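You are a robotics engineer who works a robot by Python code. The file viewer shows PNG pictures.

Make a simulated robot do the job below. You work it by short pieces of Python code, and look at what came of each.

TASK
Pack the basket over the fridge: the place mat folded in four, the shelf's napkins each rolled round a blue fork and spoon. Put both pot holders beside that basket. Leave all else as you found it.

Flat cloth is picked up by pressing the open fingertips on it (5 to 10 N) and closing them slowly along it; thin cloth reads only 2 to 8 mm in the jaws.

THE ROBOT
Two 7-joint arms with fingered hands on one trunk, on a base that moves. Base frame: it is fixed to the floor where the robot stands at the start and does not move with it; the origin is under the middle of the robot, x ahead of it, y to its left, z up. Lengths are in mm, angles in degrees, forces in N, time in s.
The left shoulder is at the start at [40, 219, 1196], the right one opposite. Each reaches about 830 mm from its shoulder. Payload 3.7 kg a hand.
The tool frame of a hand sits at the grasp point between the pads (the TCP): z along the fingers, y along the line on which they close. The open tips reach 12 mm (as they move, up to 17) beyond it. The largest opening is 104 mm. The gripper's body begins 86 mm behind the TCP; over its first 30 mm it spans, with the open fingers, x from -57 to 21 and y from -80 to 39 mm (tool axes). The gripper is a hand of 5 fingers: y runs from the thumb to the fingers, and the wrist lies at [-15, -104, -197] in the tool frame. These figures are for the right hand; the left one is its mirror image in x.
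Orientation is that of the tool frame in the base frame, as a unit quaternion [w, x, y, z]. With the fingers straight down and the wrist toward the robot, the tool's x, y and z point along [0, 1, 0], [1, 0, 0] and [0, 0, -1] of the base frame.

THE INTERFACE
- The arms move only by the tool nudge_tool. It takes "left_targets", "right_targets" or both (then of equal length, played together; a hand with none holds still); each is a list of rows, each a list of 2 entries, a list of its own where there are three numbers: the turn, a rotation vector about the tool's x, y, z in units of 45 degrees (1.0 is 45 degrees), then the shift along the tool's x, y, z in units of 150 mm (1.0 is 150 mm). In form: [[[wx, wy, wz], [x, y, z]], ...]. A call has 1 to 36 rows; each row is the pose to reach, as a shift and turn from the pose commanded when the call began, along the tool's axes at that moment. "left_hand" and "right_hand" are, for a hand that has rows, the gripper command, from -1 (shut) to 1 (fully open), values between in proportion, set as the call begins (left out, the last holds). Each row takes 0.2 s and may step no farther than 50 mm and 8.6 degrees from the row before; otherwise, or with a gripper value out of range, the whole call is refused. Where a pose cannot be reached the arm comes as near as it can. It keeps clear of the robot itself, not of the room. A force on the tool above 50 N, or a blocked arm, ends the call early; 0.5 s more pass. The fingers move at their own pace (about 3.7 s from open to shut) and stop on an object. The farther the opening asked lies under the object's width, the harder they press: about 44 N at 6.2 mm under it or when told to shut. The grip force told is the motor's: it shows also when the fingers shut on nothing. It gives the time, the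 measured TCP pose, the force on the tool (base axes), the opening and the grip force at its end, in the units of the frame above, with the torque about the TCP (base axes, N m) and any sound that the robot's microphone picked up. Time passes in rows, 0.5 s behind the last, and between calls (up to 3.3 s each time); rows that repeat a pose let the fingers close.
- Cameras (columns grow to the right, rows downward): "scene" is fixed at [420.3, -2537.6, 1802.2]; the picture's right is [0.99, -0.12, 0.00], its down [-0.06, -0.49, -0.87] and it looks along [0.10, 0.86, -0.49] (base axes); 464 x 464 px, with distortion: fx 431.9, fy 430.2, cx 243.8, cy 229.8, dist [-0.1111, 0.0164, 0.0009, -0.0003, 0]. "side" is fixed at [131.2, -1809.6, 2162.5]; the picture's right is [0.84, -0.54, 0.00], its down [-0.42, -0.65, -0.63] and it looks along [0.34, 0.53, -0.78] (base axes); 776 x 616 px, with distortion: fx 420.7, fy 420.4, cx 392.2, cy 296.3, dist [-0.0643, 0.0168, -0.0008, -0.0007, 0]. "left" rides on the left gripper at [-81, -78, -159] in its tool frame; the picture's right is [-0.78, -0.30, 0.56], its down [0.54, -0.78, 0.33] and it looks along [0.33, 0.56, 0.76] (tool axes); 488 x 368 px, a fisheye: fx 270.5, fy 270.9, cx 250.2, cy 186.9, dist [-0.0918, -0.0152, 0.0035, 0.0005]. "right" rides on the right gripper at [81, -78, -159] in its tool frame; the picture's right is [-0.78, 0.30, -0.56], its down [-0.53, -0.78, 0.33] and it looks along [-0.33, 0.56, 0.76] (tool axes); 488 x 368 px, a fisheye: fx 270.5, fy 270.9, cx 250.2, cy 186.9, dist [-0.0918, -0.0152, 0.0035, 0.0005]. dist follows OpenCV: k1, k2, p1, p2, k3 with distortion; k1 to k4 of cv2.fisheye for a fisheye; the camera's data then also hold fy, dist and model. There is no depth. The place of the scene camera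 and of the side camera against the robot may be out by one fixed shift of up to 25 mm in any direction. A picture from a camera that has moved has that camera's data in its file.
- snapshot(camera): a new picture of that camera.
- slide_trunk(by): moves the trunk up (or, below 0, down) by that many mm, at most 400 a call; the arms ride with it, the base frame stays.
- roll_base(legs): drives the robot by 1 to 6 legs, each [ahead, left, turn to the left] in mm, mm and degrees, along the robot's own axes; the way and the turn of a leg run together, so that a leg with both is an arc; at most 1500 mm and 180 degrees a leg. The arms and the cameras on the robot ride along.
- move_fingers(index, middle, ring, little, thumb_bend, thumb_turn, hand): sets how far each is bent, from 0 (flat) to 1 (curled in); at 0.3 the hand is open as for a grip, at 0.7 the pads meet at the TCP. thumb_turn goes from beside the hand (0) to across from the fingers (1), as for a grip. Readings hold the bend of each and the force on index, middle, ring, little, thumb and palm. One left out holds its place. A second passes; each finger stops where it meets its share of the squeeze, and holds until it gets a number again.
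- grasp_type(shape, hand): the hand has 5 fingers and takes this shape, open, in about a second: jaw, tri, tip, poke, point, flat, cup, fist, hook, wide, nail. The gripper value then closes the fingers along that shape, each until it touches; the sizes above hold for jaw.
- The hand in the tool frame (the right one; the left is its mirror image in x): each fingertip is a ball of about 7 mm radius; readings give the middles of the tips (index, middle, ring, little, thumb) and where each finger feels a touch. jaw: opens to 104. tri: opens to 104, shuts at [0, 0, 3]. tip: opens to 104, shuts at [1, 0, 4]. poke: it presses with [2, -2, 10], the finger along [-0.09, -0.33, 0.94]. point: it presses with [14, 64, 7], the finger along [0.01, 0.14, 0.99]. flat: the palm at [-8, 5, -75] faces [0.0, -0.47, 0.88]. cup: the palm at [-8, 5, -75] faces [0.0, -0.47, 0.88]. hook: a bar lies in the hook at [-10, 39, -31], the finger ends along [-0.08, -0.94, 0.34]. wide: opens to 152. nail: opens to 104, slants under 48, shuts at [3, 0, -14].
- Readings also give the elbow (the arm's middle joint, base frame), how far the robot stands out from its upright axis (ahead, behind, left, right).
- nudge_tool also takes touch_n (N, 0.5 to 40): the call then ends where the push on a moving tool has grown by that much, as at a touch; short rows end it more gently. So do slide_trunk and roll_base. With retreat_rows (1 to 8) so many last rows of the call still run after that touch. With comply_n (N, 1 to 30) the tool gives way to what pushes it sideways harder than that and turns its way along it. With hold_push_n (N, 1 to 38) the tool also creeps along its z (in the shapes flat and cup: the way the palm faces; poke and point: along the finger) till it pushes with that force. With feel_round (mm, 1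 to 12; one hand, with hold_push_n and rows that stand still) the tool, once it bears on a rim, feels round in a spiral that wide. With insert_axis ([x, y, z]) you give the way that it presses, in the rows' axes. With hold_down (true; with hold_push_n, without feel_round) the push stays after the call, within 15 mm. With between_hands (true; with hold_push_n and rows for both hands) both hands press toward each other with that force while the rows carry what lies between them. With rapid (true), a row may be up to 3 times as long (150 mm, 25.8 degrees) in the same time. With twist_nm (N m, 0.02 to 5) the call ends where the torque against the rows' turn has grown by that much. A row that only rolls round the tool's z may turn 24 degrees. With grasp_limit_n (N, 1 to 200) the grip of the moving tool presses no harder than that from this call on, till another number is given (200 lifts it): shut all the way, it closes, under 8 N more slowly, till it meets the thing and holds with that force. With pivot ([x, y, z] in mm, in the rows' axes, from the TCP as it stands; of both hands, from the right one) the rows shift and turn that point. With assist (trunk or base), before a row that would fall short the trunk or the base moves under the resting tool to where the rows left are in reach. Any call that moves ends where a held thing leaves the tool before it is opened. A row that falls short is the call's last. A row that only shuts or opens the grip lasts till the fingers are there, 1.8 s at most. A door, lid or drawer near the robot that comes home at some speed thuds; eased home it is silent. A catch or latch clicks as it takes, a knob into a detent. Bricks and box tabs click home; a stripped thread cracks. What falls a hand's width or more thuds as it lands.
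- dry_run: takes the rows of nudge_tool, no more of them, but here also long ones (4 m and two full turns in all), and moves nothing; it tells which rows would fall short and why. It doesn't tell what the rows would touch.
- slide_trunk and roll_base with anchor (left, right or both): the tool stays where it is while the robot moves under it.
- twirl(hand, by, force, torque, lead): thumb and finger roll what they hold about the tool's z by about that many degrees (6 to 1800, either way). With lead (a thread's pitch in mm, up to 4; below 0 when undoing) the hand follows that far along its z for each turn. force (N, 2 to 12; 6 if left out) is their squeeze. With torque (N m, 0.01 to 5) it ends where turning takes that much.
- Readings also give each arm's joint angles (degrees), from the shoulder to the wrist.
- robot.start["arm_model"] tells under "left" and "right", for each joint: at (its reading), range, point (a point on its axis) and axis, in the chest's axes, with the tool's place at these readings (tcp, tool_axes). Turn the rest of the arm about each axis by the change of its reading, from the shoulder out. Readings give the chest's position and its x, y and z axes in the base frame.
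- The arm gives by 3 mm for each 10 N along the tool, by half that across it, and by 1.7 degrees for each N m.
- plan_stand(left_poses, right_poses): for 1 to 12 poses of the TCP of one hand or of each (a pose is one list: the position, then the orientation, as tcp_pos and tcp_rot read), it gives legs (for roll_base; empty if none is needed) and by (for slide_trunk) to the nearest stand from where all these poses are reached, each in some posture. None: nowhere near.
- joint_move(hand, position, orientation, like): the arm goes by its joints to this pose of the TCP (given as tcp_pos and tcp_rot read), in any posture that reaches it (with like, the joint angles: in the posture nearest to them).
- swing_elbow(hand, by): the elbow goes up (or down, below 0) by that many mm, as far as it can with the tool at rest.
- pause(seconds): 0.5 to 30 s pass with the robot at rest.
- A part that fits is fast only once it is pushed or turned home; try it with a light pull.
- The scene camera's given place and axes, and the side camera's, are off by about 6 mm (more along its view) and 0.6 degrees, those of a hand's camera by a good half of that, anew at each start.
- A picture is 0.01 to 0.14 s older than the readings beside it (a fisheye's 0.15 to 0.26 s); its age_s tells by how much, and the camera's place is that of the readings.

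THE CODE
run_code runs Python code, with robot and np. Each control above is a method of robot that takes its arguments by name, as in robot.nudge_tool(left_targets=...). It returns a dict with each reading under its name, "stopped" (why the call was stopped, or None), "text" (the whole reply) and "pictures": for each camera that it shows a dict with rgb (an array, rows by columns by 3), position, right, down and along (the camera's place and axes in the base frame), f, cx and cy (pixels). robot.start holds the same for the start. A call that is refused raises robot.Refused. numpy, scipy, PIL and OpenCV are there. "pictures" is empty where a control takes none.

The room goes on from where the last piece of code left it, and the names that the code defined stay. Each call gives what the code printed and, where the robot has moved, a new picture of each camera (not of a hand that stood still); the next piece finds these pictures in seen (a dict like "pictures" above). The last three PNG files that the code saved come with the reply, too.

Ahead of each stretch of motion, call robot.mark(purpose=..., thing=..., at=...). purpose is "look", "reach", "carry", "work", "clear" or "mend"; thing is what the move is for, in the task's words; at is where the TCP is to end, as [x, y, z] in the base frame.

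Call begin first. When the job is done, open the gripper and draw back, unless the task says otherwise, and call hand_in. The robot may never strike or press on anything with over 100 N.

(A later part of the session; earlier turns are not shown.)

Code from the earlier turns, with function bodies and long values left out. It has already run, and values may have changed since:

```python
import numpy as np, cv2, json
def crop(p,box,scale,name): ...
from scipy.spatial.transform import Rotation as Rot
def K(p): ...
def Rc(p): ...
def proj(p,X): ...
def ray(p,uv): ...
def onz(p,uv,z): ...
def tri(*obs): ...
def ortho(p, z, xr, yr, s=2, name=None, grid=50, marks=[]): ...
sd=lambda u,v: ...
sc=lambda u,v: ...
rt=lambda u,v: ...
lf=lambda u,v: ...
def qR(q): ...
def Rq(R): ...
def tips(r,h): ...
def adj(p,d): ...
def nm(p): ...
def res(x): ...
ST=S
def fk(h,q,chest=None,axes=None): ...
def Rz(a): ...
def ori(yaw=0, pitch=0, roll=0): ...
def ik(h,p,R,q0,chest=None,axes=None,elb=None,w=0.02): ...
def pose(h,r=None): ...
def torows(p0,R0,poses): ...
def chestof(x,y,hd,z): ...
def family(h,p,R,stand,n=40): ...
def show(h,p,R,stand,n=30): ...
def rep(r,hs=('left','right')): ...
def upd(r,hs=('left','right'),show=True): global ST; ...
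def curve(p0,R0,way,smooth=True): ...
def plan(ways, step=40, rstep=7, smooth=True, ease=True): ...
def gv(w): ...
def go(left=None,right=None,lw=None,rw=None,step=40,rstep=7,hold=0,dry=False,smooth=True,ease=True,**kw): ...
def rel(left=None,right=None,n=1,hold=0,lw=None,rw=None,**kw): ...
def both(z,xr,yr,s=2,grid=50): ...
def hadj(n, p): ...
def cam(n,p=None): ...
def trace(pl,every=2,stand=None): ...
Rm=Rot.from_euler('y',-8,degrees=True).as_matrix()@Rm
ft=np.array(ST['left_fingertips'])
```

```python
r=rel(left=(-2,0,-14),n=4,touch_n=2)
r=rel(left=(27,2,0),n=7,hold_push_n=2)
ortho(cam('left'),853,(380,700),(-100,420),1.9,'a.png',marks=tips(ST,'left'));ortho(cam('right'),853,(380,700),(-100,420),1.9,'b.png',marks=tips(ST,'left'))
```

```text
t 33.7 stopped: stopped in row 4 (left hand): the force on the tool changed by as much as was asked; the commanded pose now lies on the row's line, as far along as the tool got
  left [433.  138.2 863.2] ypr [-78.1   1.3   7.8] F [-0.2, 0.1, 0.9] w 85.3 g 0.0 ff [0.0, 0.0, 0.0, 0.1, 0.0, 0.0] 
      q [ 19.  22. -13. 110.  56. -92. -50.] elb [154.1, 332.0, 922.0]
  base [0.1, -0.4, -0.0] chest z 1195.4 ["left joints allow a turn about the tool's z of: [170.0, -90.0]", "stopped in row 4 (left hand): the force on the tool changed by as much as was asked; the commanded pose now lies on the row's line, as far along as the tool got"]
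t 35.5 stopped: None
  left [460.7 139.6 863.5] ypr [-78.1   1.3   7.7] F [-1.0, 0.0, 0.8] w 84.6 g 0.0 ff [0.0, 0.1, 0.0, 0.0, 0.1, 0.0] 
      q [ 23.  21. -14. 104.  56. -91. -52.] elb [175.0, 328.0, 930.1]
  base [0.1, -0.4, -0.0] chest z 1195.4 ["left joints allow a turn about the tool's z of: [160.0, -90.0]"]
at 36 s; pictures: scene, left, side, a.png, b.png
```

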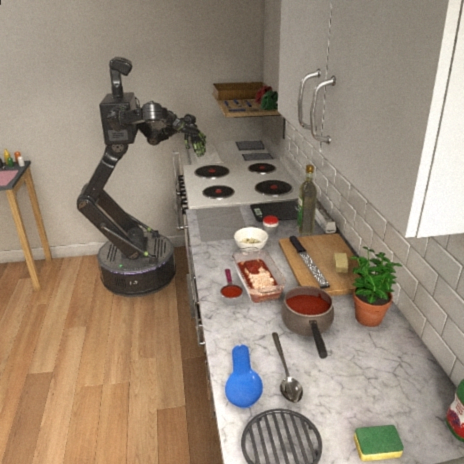

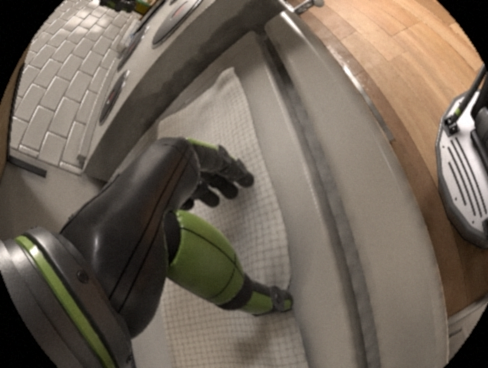

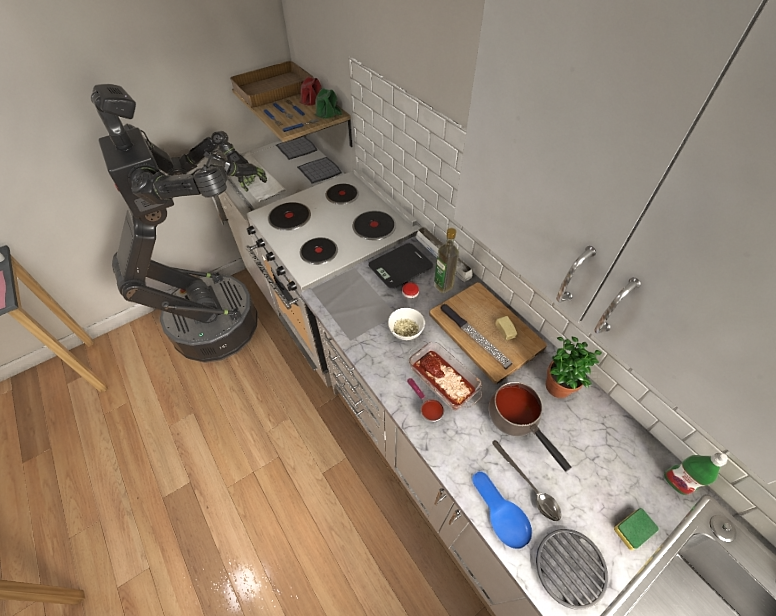

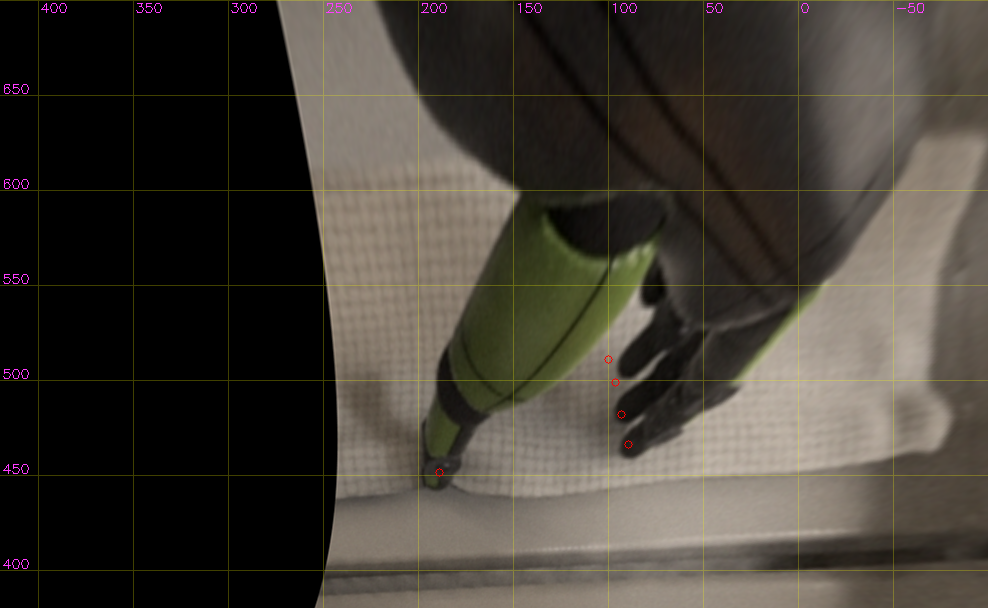

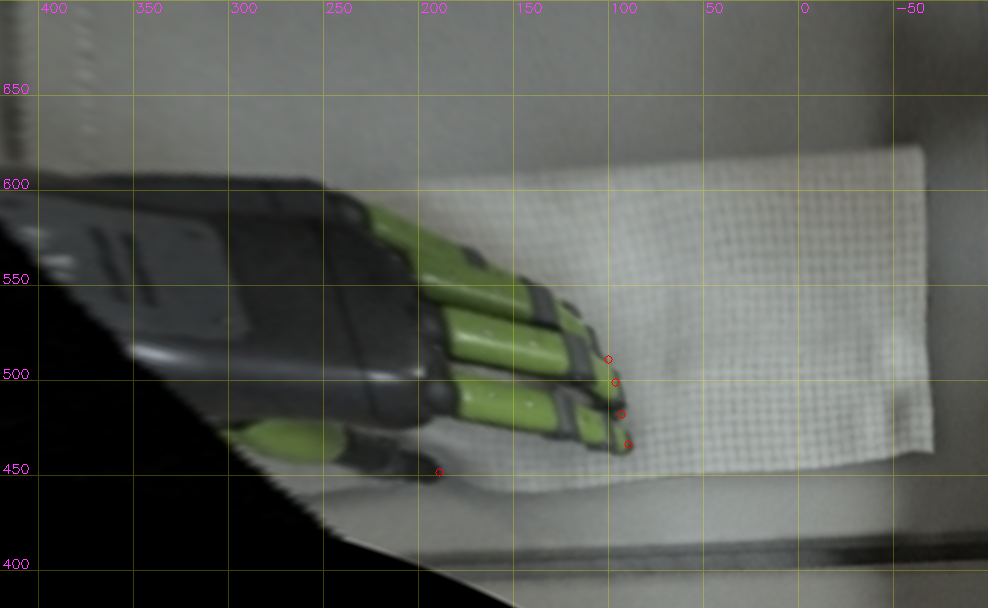

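```python
robot.mark(purpose='reach',thing='place mat',at=[519,139,863])
r=go(left=[((463,140,880),None),((505,139,885),ori(-85,0)),((519,139,874),ori(-86.5,0))],step=25)
r=rel(left=(0,0,-14),n=3,touch_n=3)
robot.mark(purpose='work',thing='place mat',at=[519,139,862])
r=rel(left=(0,0,0),hold=2,hold_push_n=8)
r=rel(left=(0,0,0),hold=9,hold_push_n=8,lw=0)
crop(cam('right'),(0,0,250,280),4,'a.png')
```

```text
t 36.9 stopped: None
  left [518.6 139.7 873.9] ypr [-86.4   0.1  -0.1] F [-0.5, -0.2, 0.3] w 85.3 g 0.1 ff [0.0, 0.0, 0.0, 0.1, 0.0, 0.1] 
      q [ 41.  17. -19.  78.  62. -97. -62.] elb [254.1, 307.1, 978.0]
  base [0.1, -0.4, -0.0] chest z 1195.5 ["left joints allow a turn about the tool's z of: [120.0, -140.0]"]
t 38.3 stopped: stopped in row 3 (left hand): the force on the tool changed by as much as was asked; the commanded pose now lies on the row's line, as far along as the tool got
  left [519.3 138.9 863.9] ypr [-86.3   0.1  -0. ] F [-0.4, 0.5, 1.4] w 84.3 g 0.1 ff [0.0, 0.0, 0.0, 0.0, 0.1, 0.0] 
      q [ 40.  17. -19.  77.  62. -96. -63.] elb [252.2, 307.1, 976.1]
  base [0.1, -0.4, -0.0] chest z 1195.5 ["left joints allow a turn about the tool's z of: [110.0, -140.0]", "stopped in row 3 (left hand): the force on the tool changed by as much as was asked; the commanded pose now lies on the row's line, as far along as the tool got"]
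t 39.2 stopped: None
  left [519.  139.2 862.9] ypr [-86.3   0.4   0.3] F [-0.4, -0.1, 8.1] w 86.2 g 0.2 ff [0.0, 0.1, 0.1, 0.1, 0.0, 0.1] 
      q [ 40.  17. -19.  77.  62. -96. -64.] elb [251.0, 306.9, 974.9]
  base [0.1, -0.4, -0.0] chest z 1195.2 ["left joints allow a turn about the tool's z of: [110.0, -130.0]"]
t 45.4 stopped: None
  left [519.2 139.  862.8] ypr [-86.4   0.5   0.3] F [0.4, -0.2, 8.1] w 2.1 g 44.0 ff [0.0, 0.1, 0.1, 0.0, 0.1, 0.0] 
      q [ 40.  17. -19.  76.  62. -96. -64.] elb [251.0, 306.9, 974.9]
  base [0.1, -0.4, -0.0] chest z 1195.2 ["left joints allow a turn about the tool's z of: [110.0, -130.0]"]
at 45 s; pictures: scene, left, side, a.png
```

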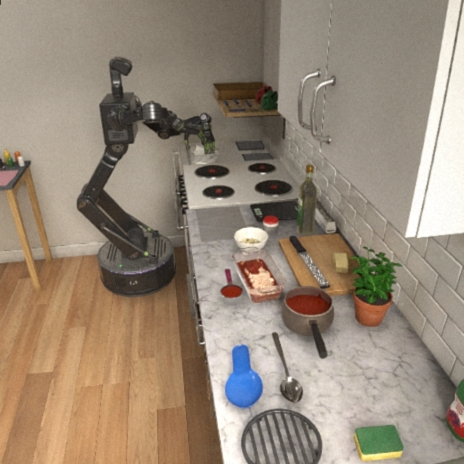

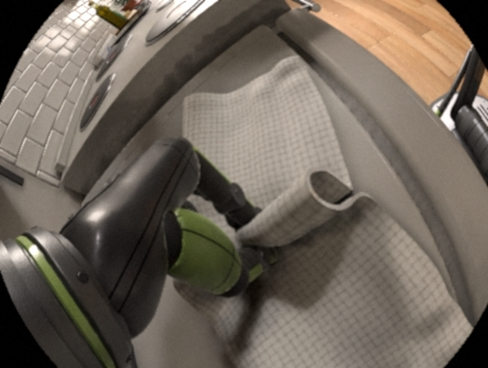

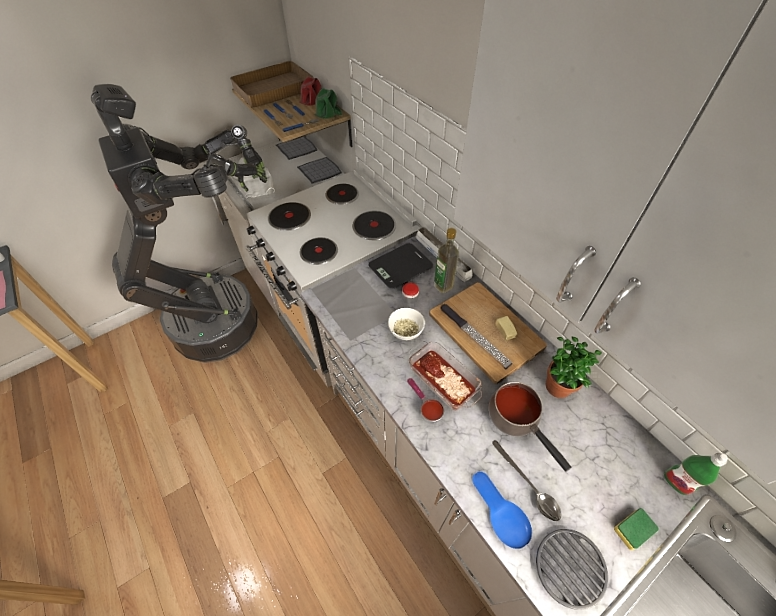

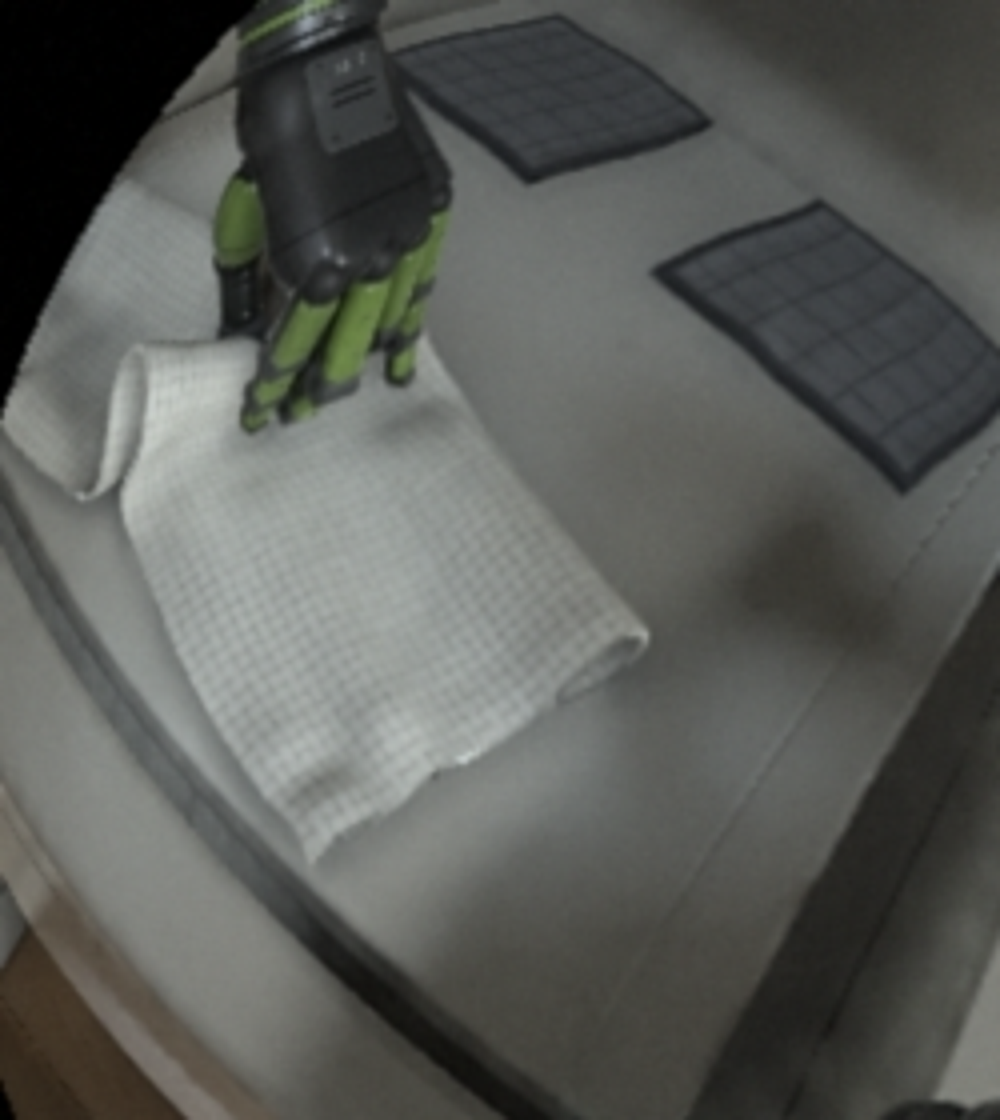

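```python
L=[((495,139,925),ori(-86,0)),((470,135,1030),ori(-72,12)),((470,140,1120),ori(-45,25))]
pl=go(left=L,dry=True,step=25); trace(pl)
```

```text
13 rows: every row is in reach
l [514. 139. 874.] [ 40.  18. -19.  78.  63. -97. -62.] 0.0 E [251. 308. 976.] W [ 522.  245. 1070.]
l [497. 139. 917.] [  41.   19.  -17.   86.   65. -102.  -55.] 0.0 E [253. 314. 981.] W [ 505.  244. 1115.]
l [483. 138. 962.] [  40.   19.  -13.   95.   67. -104.  -46.] 0.0 E [249. 319. 979.] W [ 479.  257. 1151.]
l [ 472.  136. 1008.] [  40.   19.   -8.  102.   70. -105.  -36.] 0.0 E [249. 320. 979.] W [ 451.  270. 1185.]
l [ 470.  135. 1052.] [  40.   18.   -3.  109.   68. -104.  -26.] 0.0 E [250. 318. 979.] W [ 420.  279. 1216.]
l [ 470.  137. 1092.] [  40.   17.    1.  118.   63. -102.  -14.] 0.0 E [251. 314. 979.] W [ 382.  280. 1240.]
l [ 470.  140. 1120.] [  41.   16.    2.  123.   57. -101.   -6.] 0.0 E [255. 309. 981.] W [ 355.  277. 1255.]
at 45 s; pictures: scene, side
```

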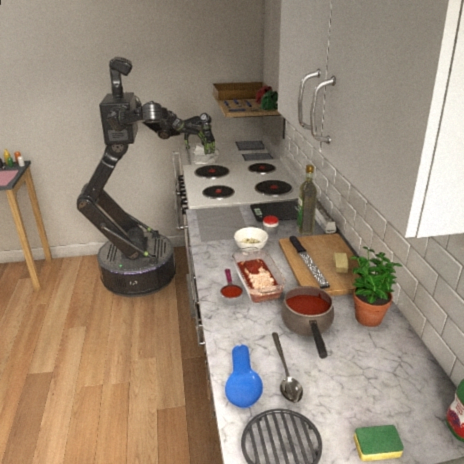

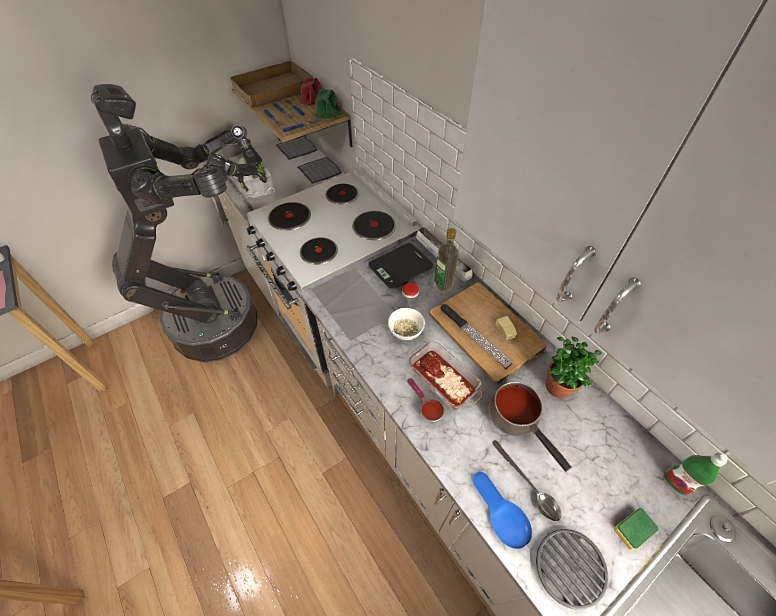

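```python
robot.mark(purpose='carry',thing='place mat',at=[470,140,1120])
r=go(left=L,step=25)
crop(cam('right'),(0,0,250,280),4,'a.png');crop(seen['scene'] if False else cam('scene'),(160,60,310,210),6,'b.png')
```

```text
t 48.5 stopped: None
  left [ 470.   139.9 1117.1] ypr [-44.8  24.9  -0.2] F [-0.3, -0.2, -0.5] w 1.3 g 43.8 ff [0.0, 0.0, 0.0, 0.0, 0.1, 0.1] 
      q [ 41.  26.  -4. 124.  62. -93.  -1.] elb [242.8, 355.1, 991.9]
  base [0.1, -0.2, -0.0] chest z 1195.5 ["left joints allow a turn about the tool's z of: [190.0, -140.0]", 'the left forearm leant on something, up to 16 N']
at 49 s; pictures: scene, left, side, a.png, b.png
```

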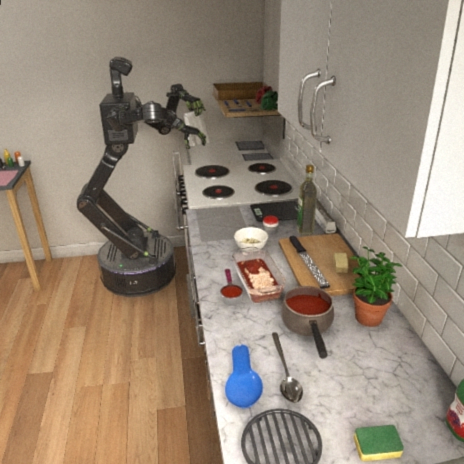

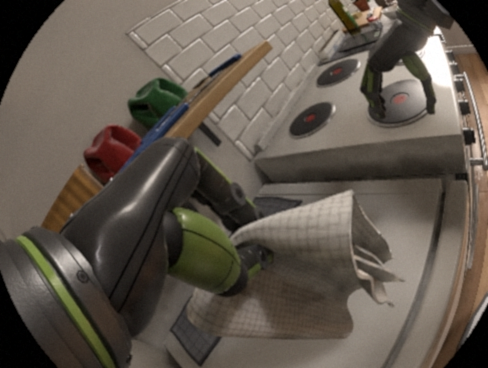

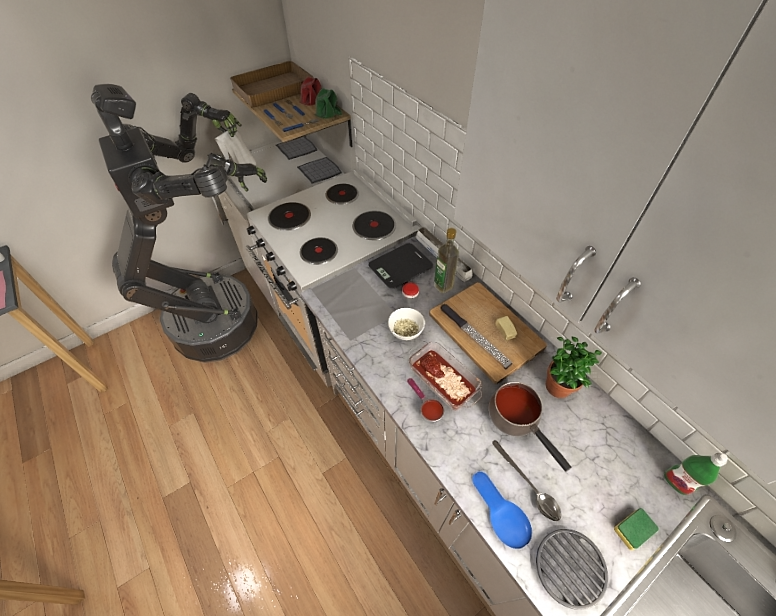

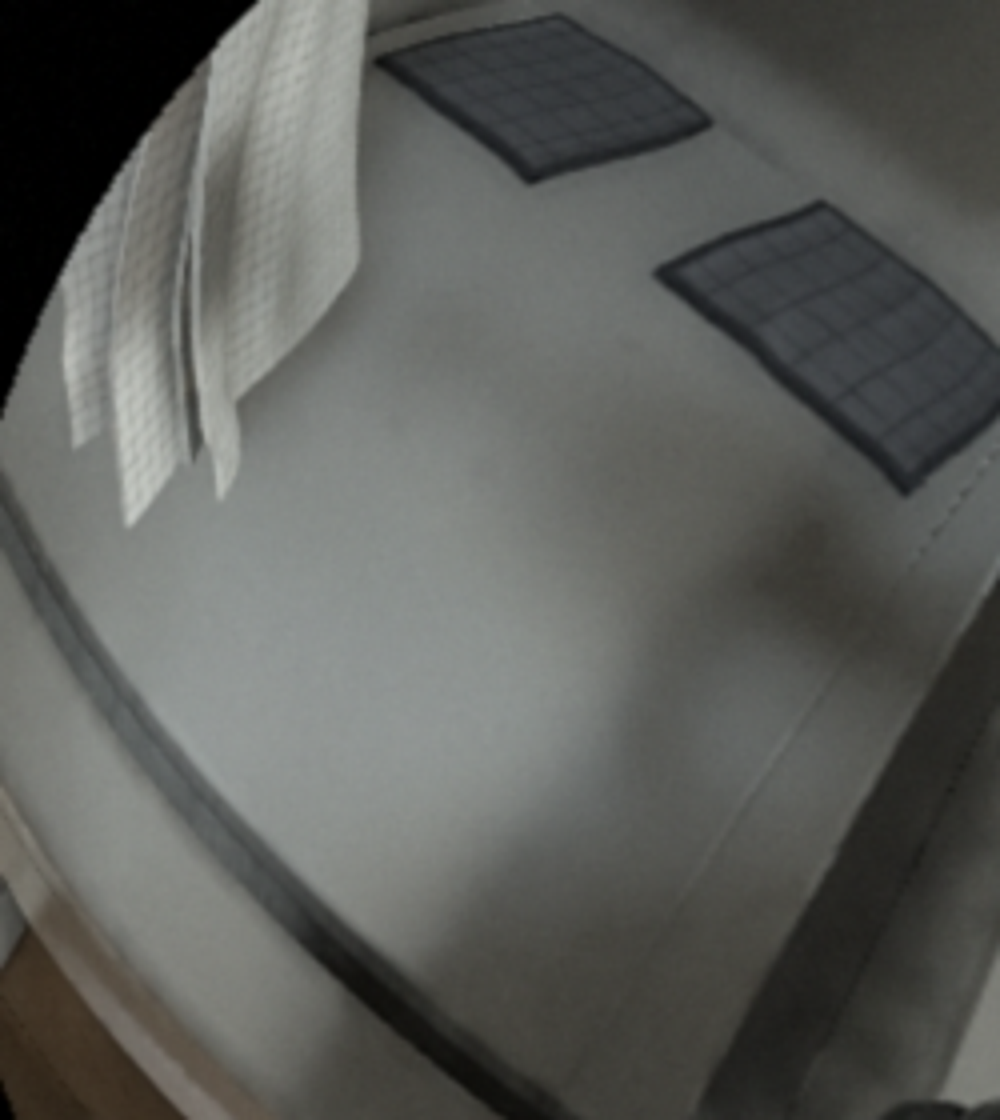

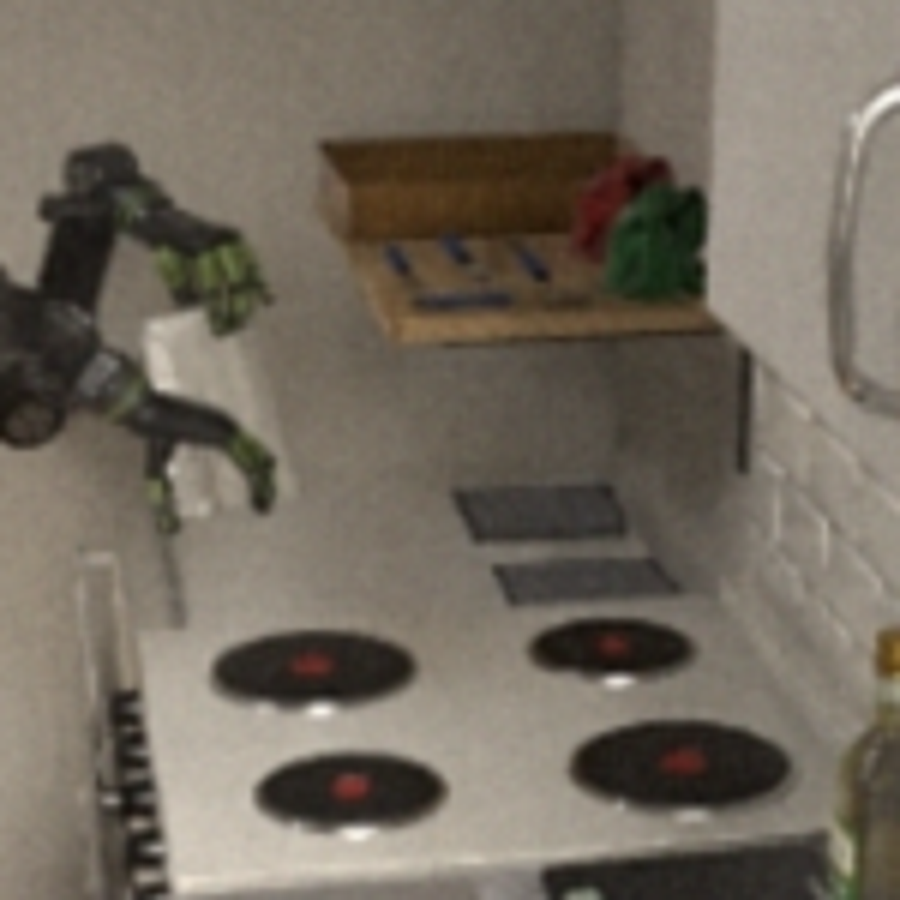

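```python
robot.mark(purpose='carry',thing='place mat',at=[470,60,1117])
r=upd(robot.roll_base(legs=[[0,-80,0]]))
L=[((490,110,1250),ori(-20,42)),((530,220,1440),ori(0,58))]
pl=go(left=L,dry=True,step=35); trace(pl)
crop(cam('side'),(170,60,370,240),5,'a.png')
```

```text
t 50.5 stopped: None
  left [ 470.4   57.3 1117.1] ypr [-45.   24.8  -0. ] F [-0.7, 0.2, -0.8] w 1.3 g 44.0 ff [0.0, 0.1, 0.0, 0.1, 0.1, 0.0] 
      q [ 41.  25.  -4. 124.  62. -93.  -1.] elb [243.0, 273.0, 992.1]
  right [ 445.8 -222.1 1010.3] ypr [10.  10.1  0.3] F [0.2, -0.8, 0.4] w 69.2 g 0.1 ff [0.0, 0.1, 0.0, 0.0, 0.1, 0.0] 
      q [ 116.   49. -122.  134. -136.   62.  -88.] elb [242.0, -528.0, 1285.3]
  base [-0.7, -82.7, -0.1] chest z 1195.4 []
12 rows: every row is in reach
l [ 472.   62. 1132.] [ 42.  25.  -3. 125.  60. -93.   1.] 0.0 E [247. 273. 997.] W [ 347.  195. 1262.]
l [ 481.   85. 1192.] [ 47.  26.  -1. 129.  52. -94.  10.] 0.0 E [ 264.  275. 1018.] W [ 318.  198. 1296.]
l [ 490.  111. 1252.] [ 54.  26.  -1. 130.  42. -95.  17.] 0.0 E [ 283.  277. 1046.] W [ 298.  196. 1328.]
l [ 501.  141. 1312.] [ 63.  28.  -2. 125.  38. -96.  17.] 0.0 E [ 300.  284. 1087.] W [ 295.  206. 1370.]
l [ 514.  174. 1370.] [ 71.  29.  -3. 119.  34. -95.  16.] 0.0 E [ 309.  291. 1125.] W [ 297.  217. 1409.]
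l [ 527.  211. 1426.] [ 78.  30.  -4. 112.  29. -91.  14.] 0.0 E [ 313.  295. 1161.] W [ 305.  231. 1447.]
l [ 530.  220. 1440.] [ 80.  30.  -5. 109.  28. -90.  14.] 0.0 E [ 314.  296. 1169.] W [ 307.  235. 1456.]
at 51 s; pictures: scene, right, left, side, a.png
```

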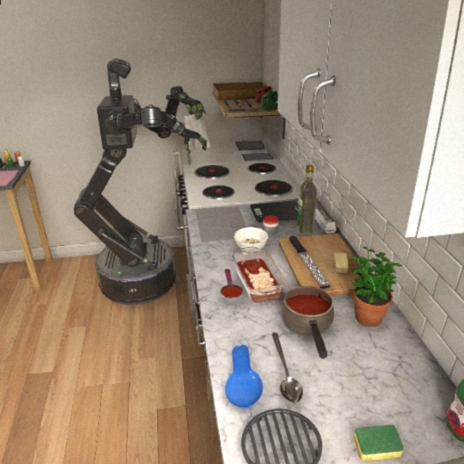

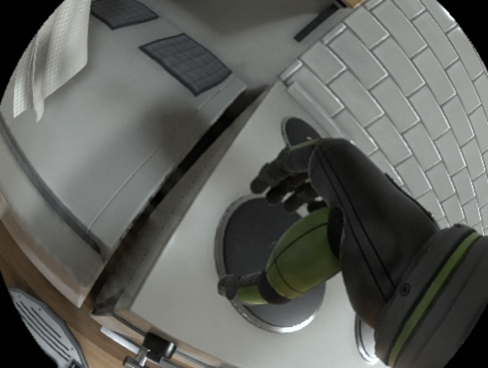

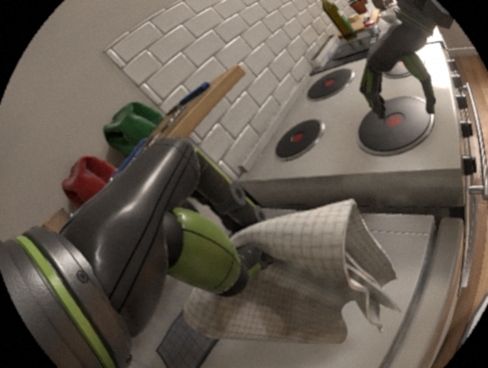

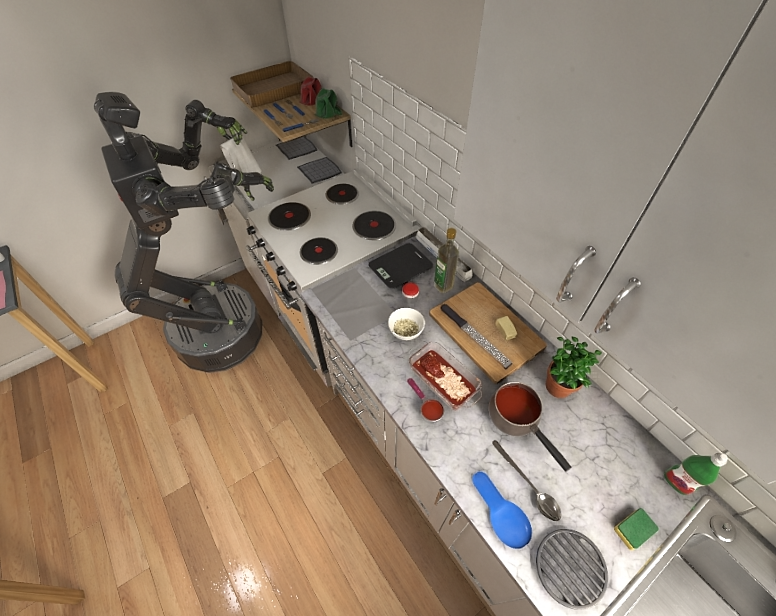

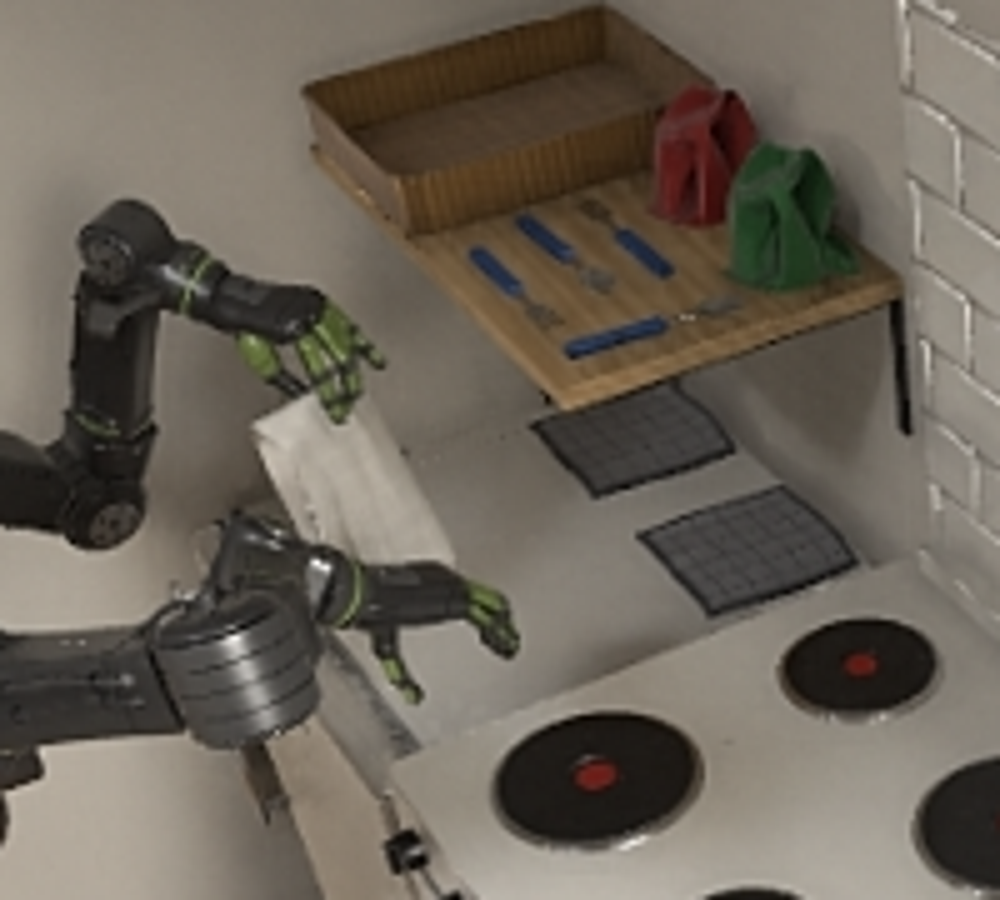

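```python
L=[((470,90,1250),ori(-20,40)),((480,150,1400),ori(-5,52)),((520,200,1460),ori(3,55))]
robot.mark(purpose='carry',thing='place mat',at=[520,200,1460])
r=go(left=L,step=32)
crop(cam('side'),(170,30,370,210),5,'a.png');crop(cam('scene'),(150,30,300,180),6,'b.png')
```

```text
t 54.1 stopped: None
  left [ 519.4  203.6 1459.7] ypr [ 3.6 54.9 -0.6] F [-1.7, -0.2, -1.9] w 0.0 g 43.9 ff [0.0, 0.0, 0.0, 0.0, 0.0, 0.0] 
      q [ 89.  32. -14. 108.  27. -96.  21.] elb [311.7, 303.0, 1211.9]
  base [-0.7, -82.4, -0.1] chest z 1196.0 ["left joints allow a turn about the tool's z of: [190.0, -120.0]"]
at 54 s; pictures: scene, left, side, a.png, b.png
```

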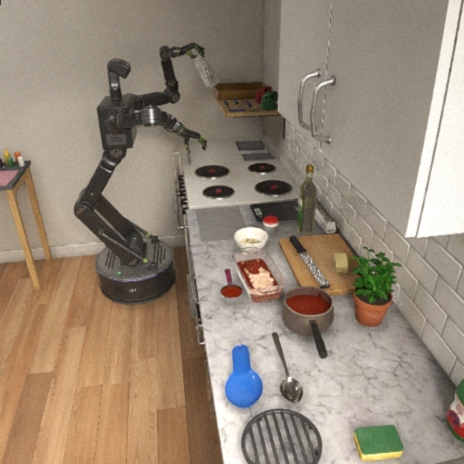

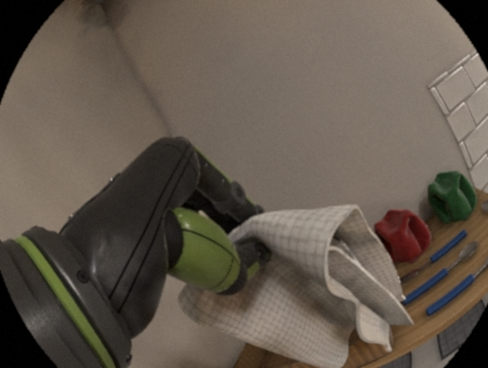

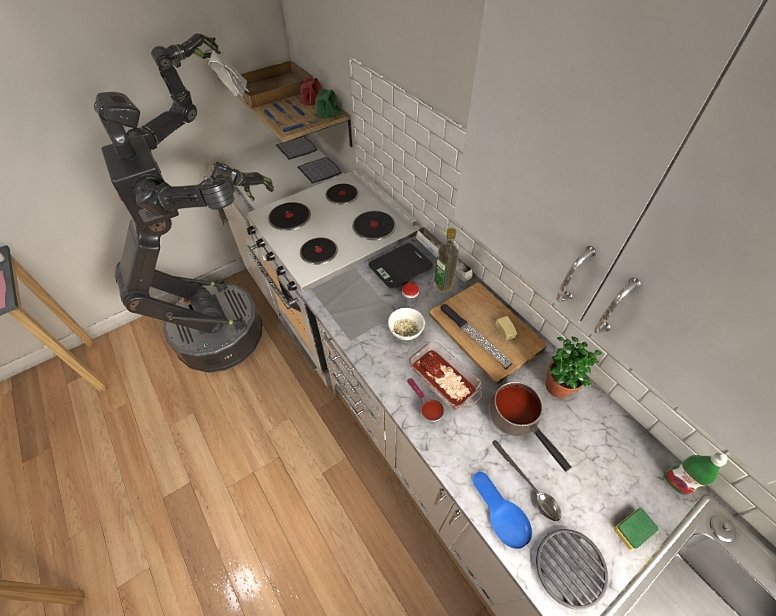

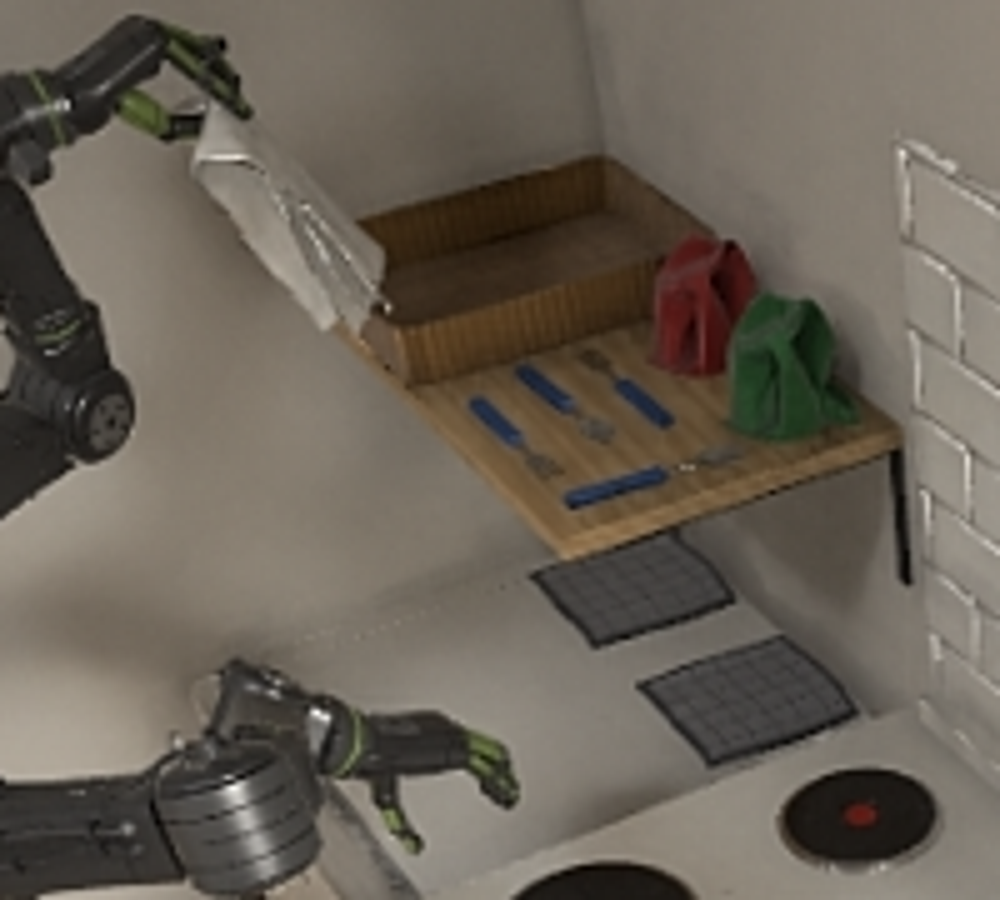

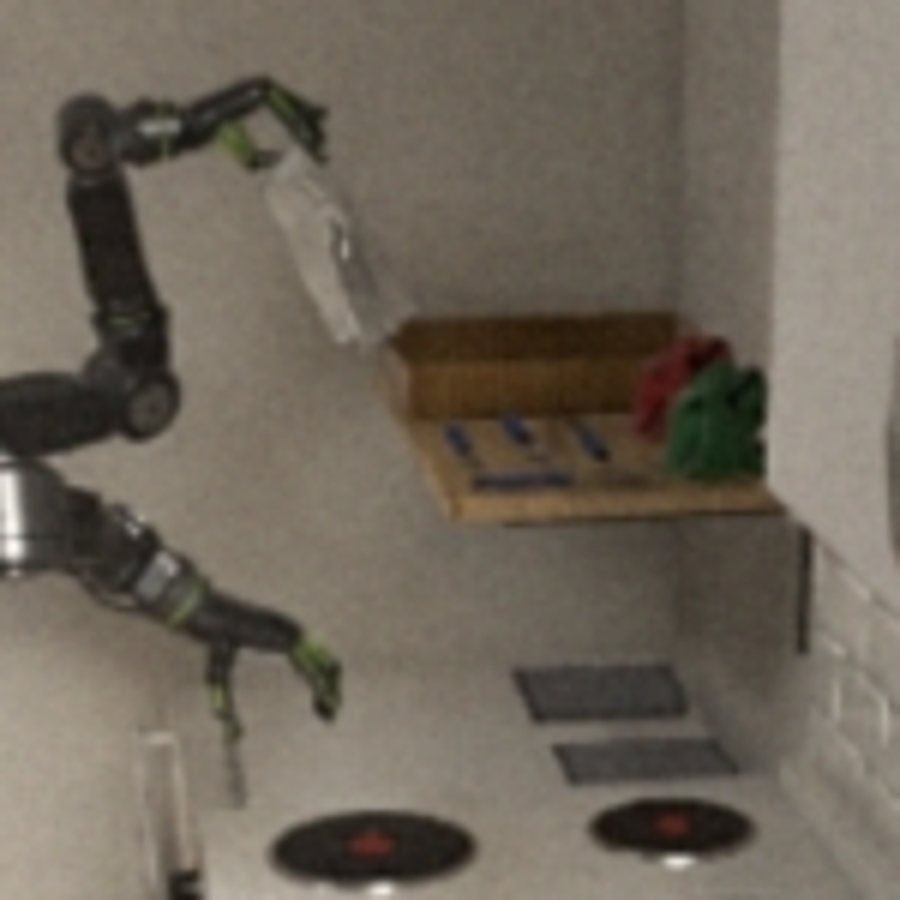

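```python
crop(seen['left'],(150,140,488,368),3,'a.png')
ortho(cam('left'),1192,(560,980),(-180,300),2,'b.png')
L=[((640,290,1450),ori(3,55)),((765,340,1390),ori(3,55)),((760,342,1310),ori(3,50)),((705,338,1240),ori(3,35))]
pl=go(left=L,dry=True,step=35); trace(pl,stand=(70,-82,0,1196))
```

```text
15 rows: every row is in reach
l [ 532.  215. 1460.] [  90.   35.  -10.  115.   32. -104.   22.] 0.0 E [ 371.  318. 1218.] W [ 310.  218. 1487.]
l [ 585.  256. 1456.] [ 86.  37.  -8. 105.  33. -92.  15.] 0.0 E [ 365.  326. 1198.] W [ 363.  260. 1484.]
l [ 643.  292. 1450.] [ 84.  37.  -8.  93.  32. -81.   9.] 0.0 E [ 366.  325. 1190.] W [ 421.  295. 1477.]
l [ 704.  317. 1434.] [ 84.  35.  -9.  80.  32. -69.   3.] 0.0 E [ 372.  317. 1190.] W [ 482.  320. 1462.]
l [ 760.  337. 1403.] [ 84.  33.  -9.  68.  33. -58.  -3.] 0.0 E [ 378.  307. 1186.] W [ 538.  341. 1431.]
l [ 763.  342. 1337.] [ 74.  35.  -8.  73.  34. -58.  -2.] 0.0 E [ 367.  316. 1144.] W [ 543.  345. 1378.]
l [ 742.  341. 1274.] [ 67.  38.  -7.  80.  35. -65.   1.] 0.0 E [ 351.  329. 1117.] W [ 531.  345. 1348.]
l [ 705.  338. 1240.] [ 63.  41.  -6.  87.  38. -75.   5.] 0.0 E [ 333.  343. 1104.] W [ 506.  343. 1342.]
at 58 s; pictures: scene, side, a.png, b.png
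```

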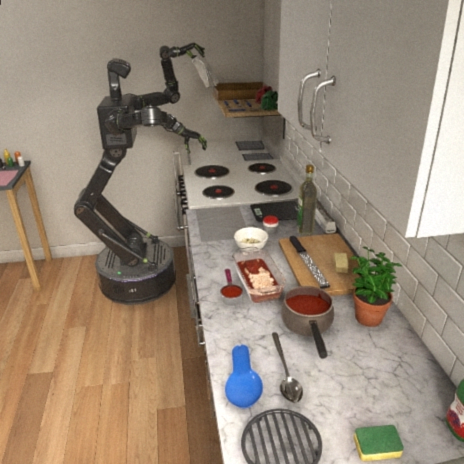

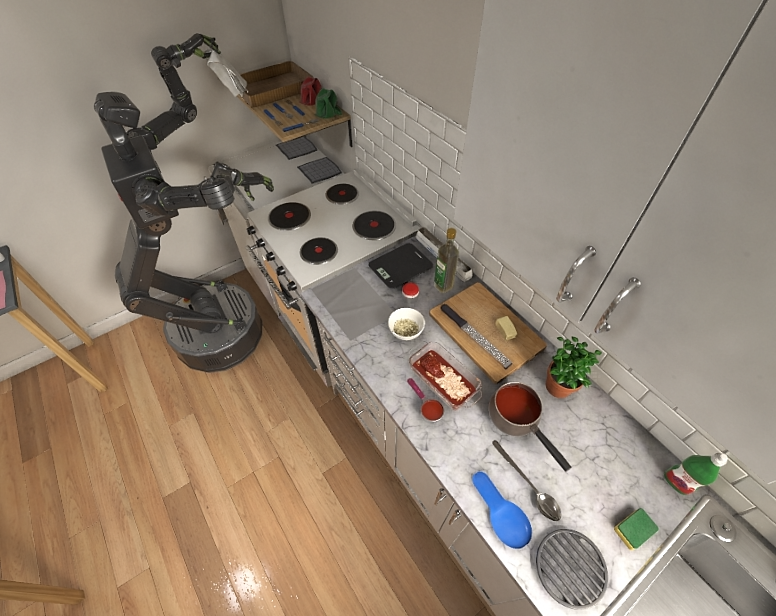

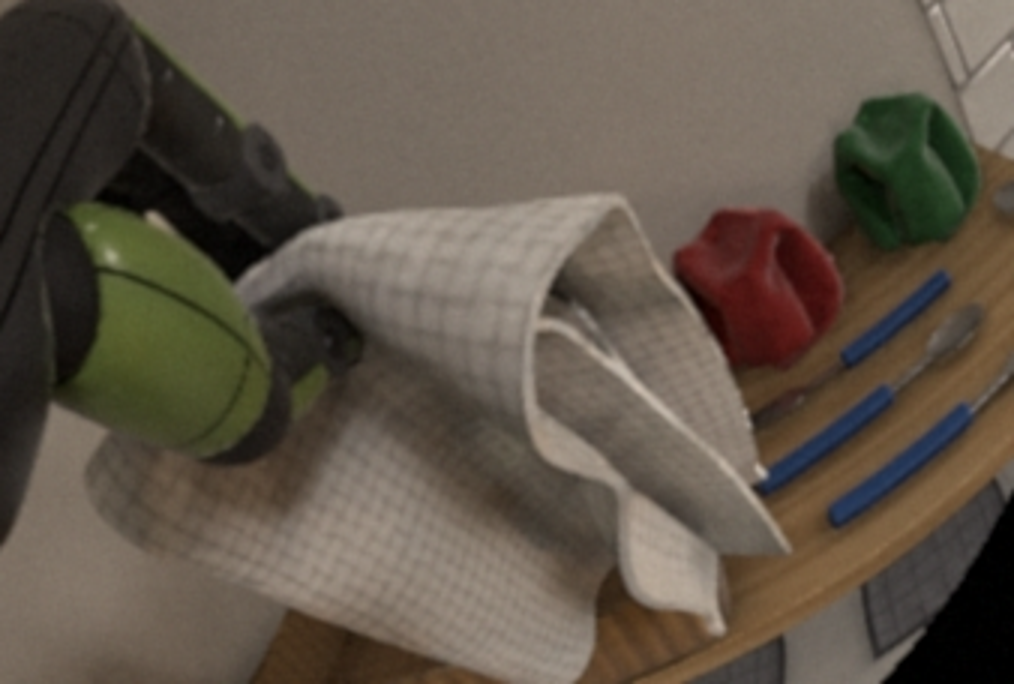

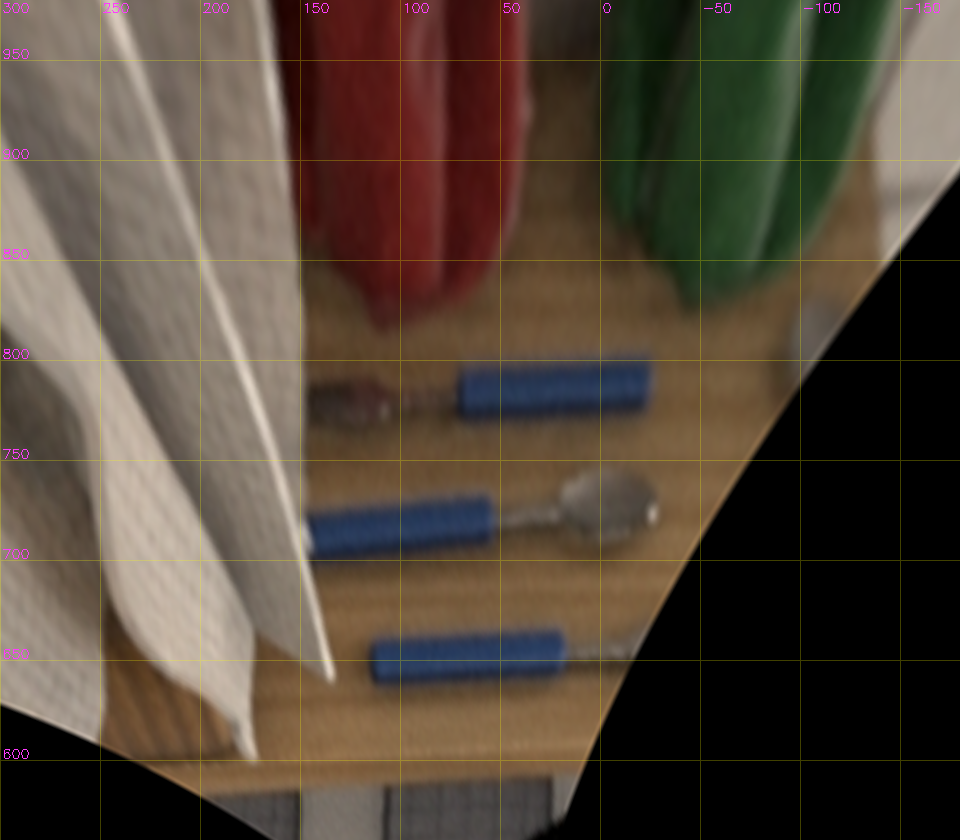

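```python
robot.mark(purpose='carry',thing='place mat',at=[795,335,1400])
r=upd(robot.roll_base(legs=[[65,0,0]]),show=False); print(r['stopped'],r['robot x, y, heading'],r['left_tcp_pos'])
L=[((700,280,1455),ori(3,55)),((792,335,1405),ori(3,55))]
r=go(left=L,step=32)
crop(cam('side'),(190,30,370,190),5.5,'a.png');crop(cam('scene'),(180,30,300,140),8,'b.png')
```

```text
None [60.9, -81.7, -0.1] [588.0, 202.6, 1458.1]
t 62.8 stopped: None
  left [ 789.   334.7 1406.5] ypr [ 3.3 54.9 -0.3] F [-0.3, 0.0, -0.6] w 0.0 g 44.1 ff [0.1, 0.0, 0.1, 0.1, 0.0, 0.0] 
      q [ 89.  30. -13.  58.  33. -52.  -5.] elb [381.0, 295.8, 1210.1]
  base [60.6, -81.8, -0.1] chest z 1196.0 ["left joints allow a turn about the tool's z of: [40.0, -90.0]"]
at 63 s; pictures: scene, right, left, side, a.png, b.png
```

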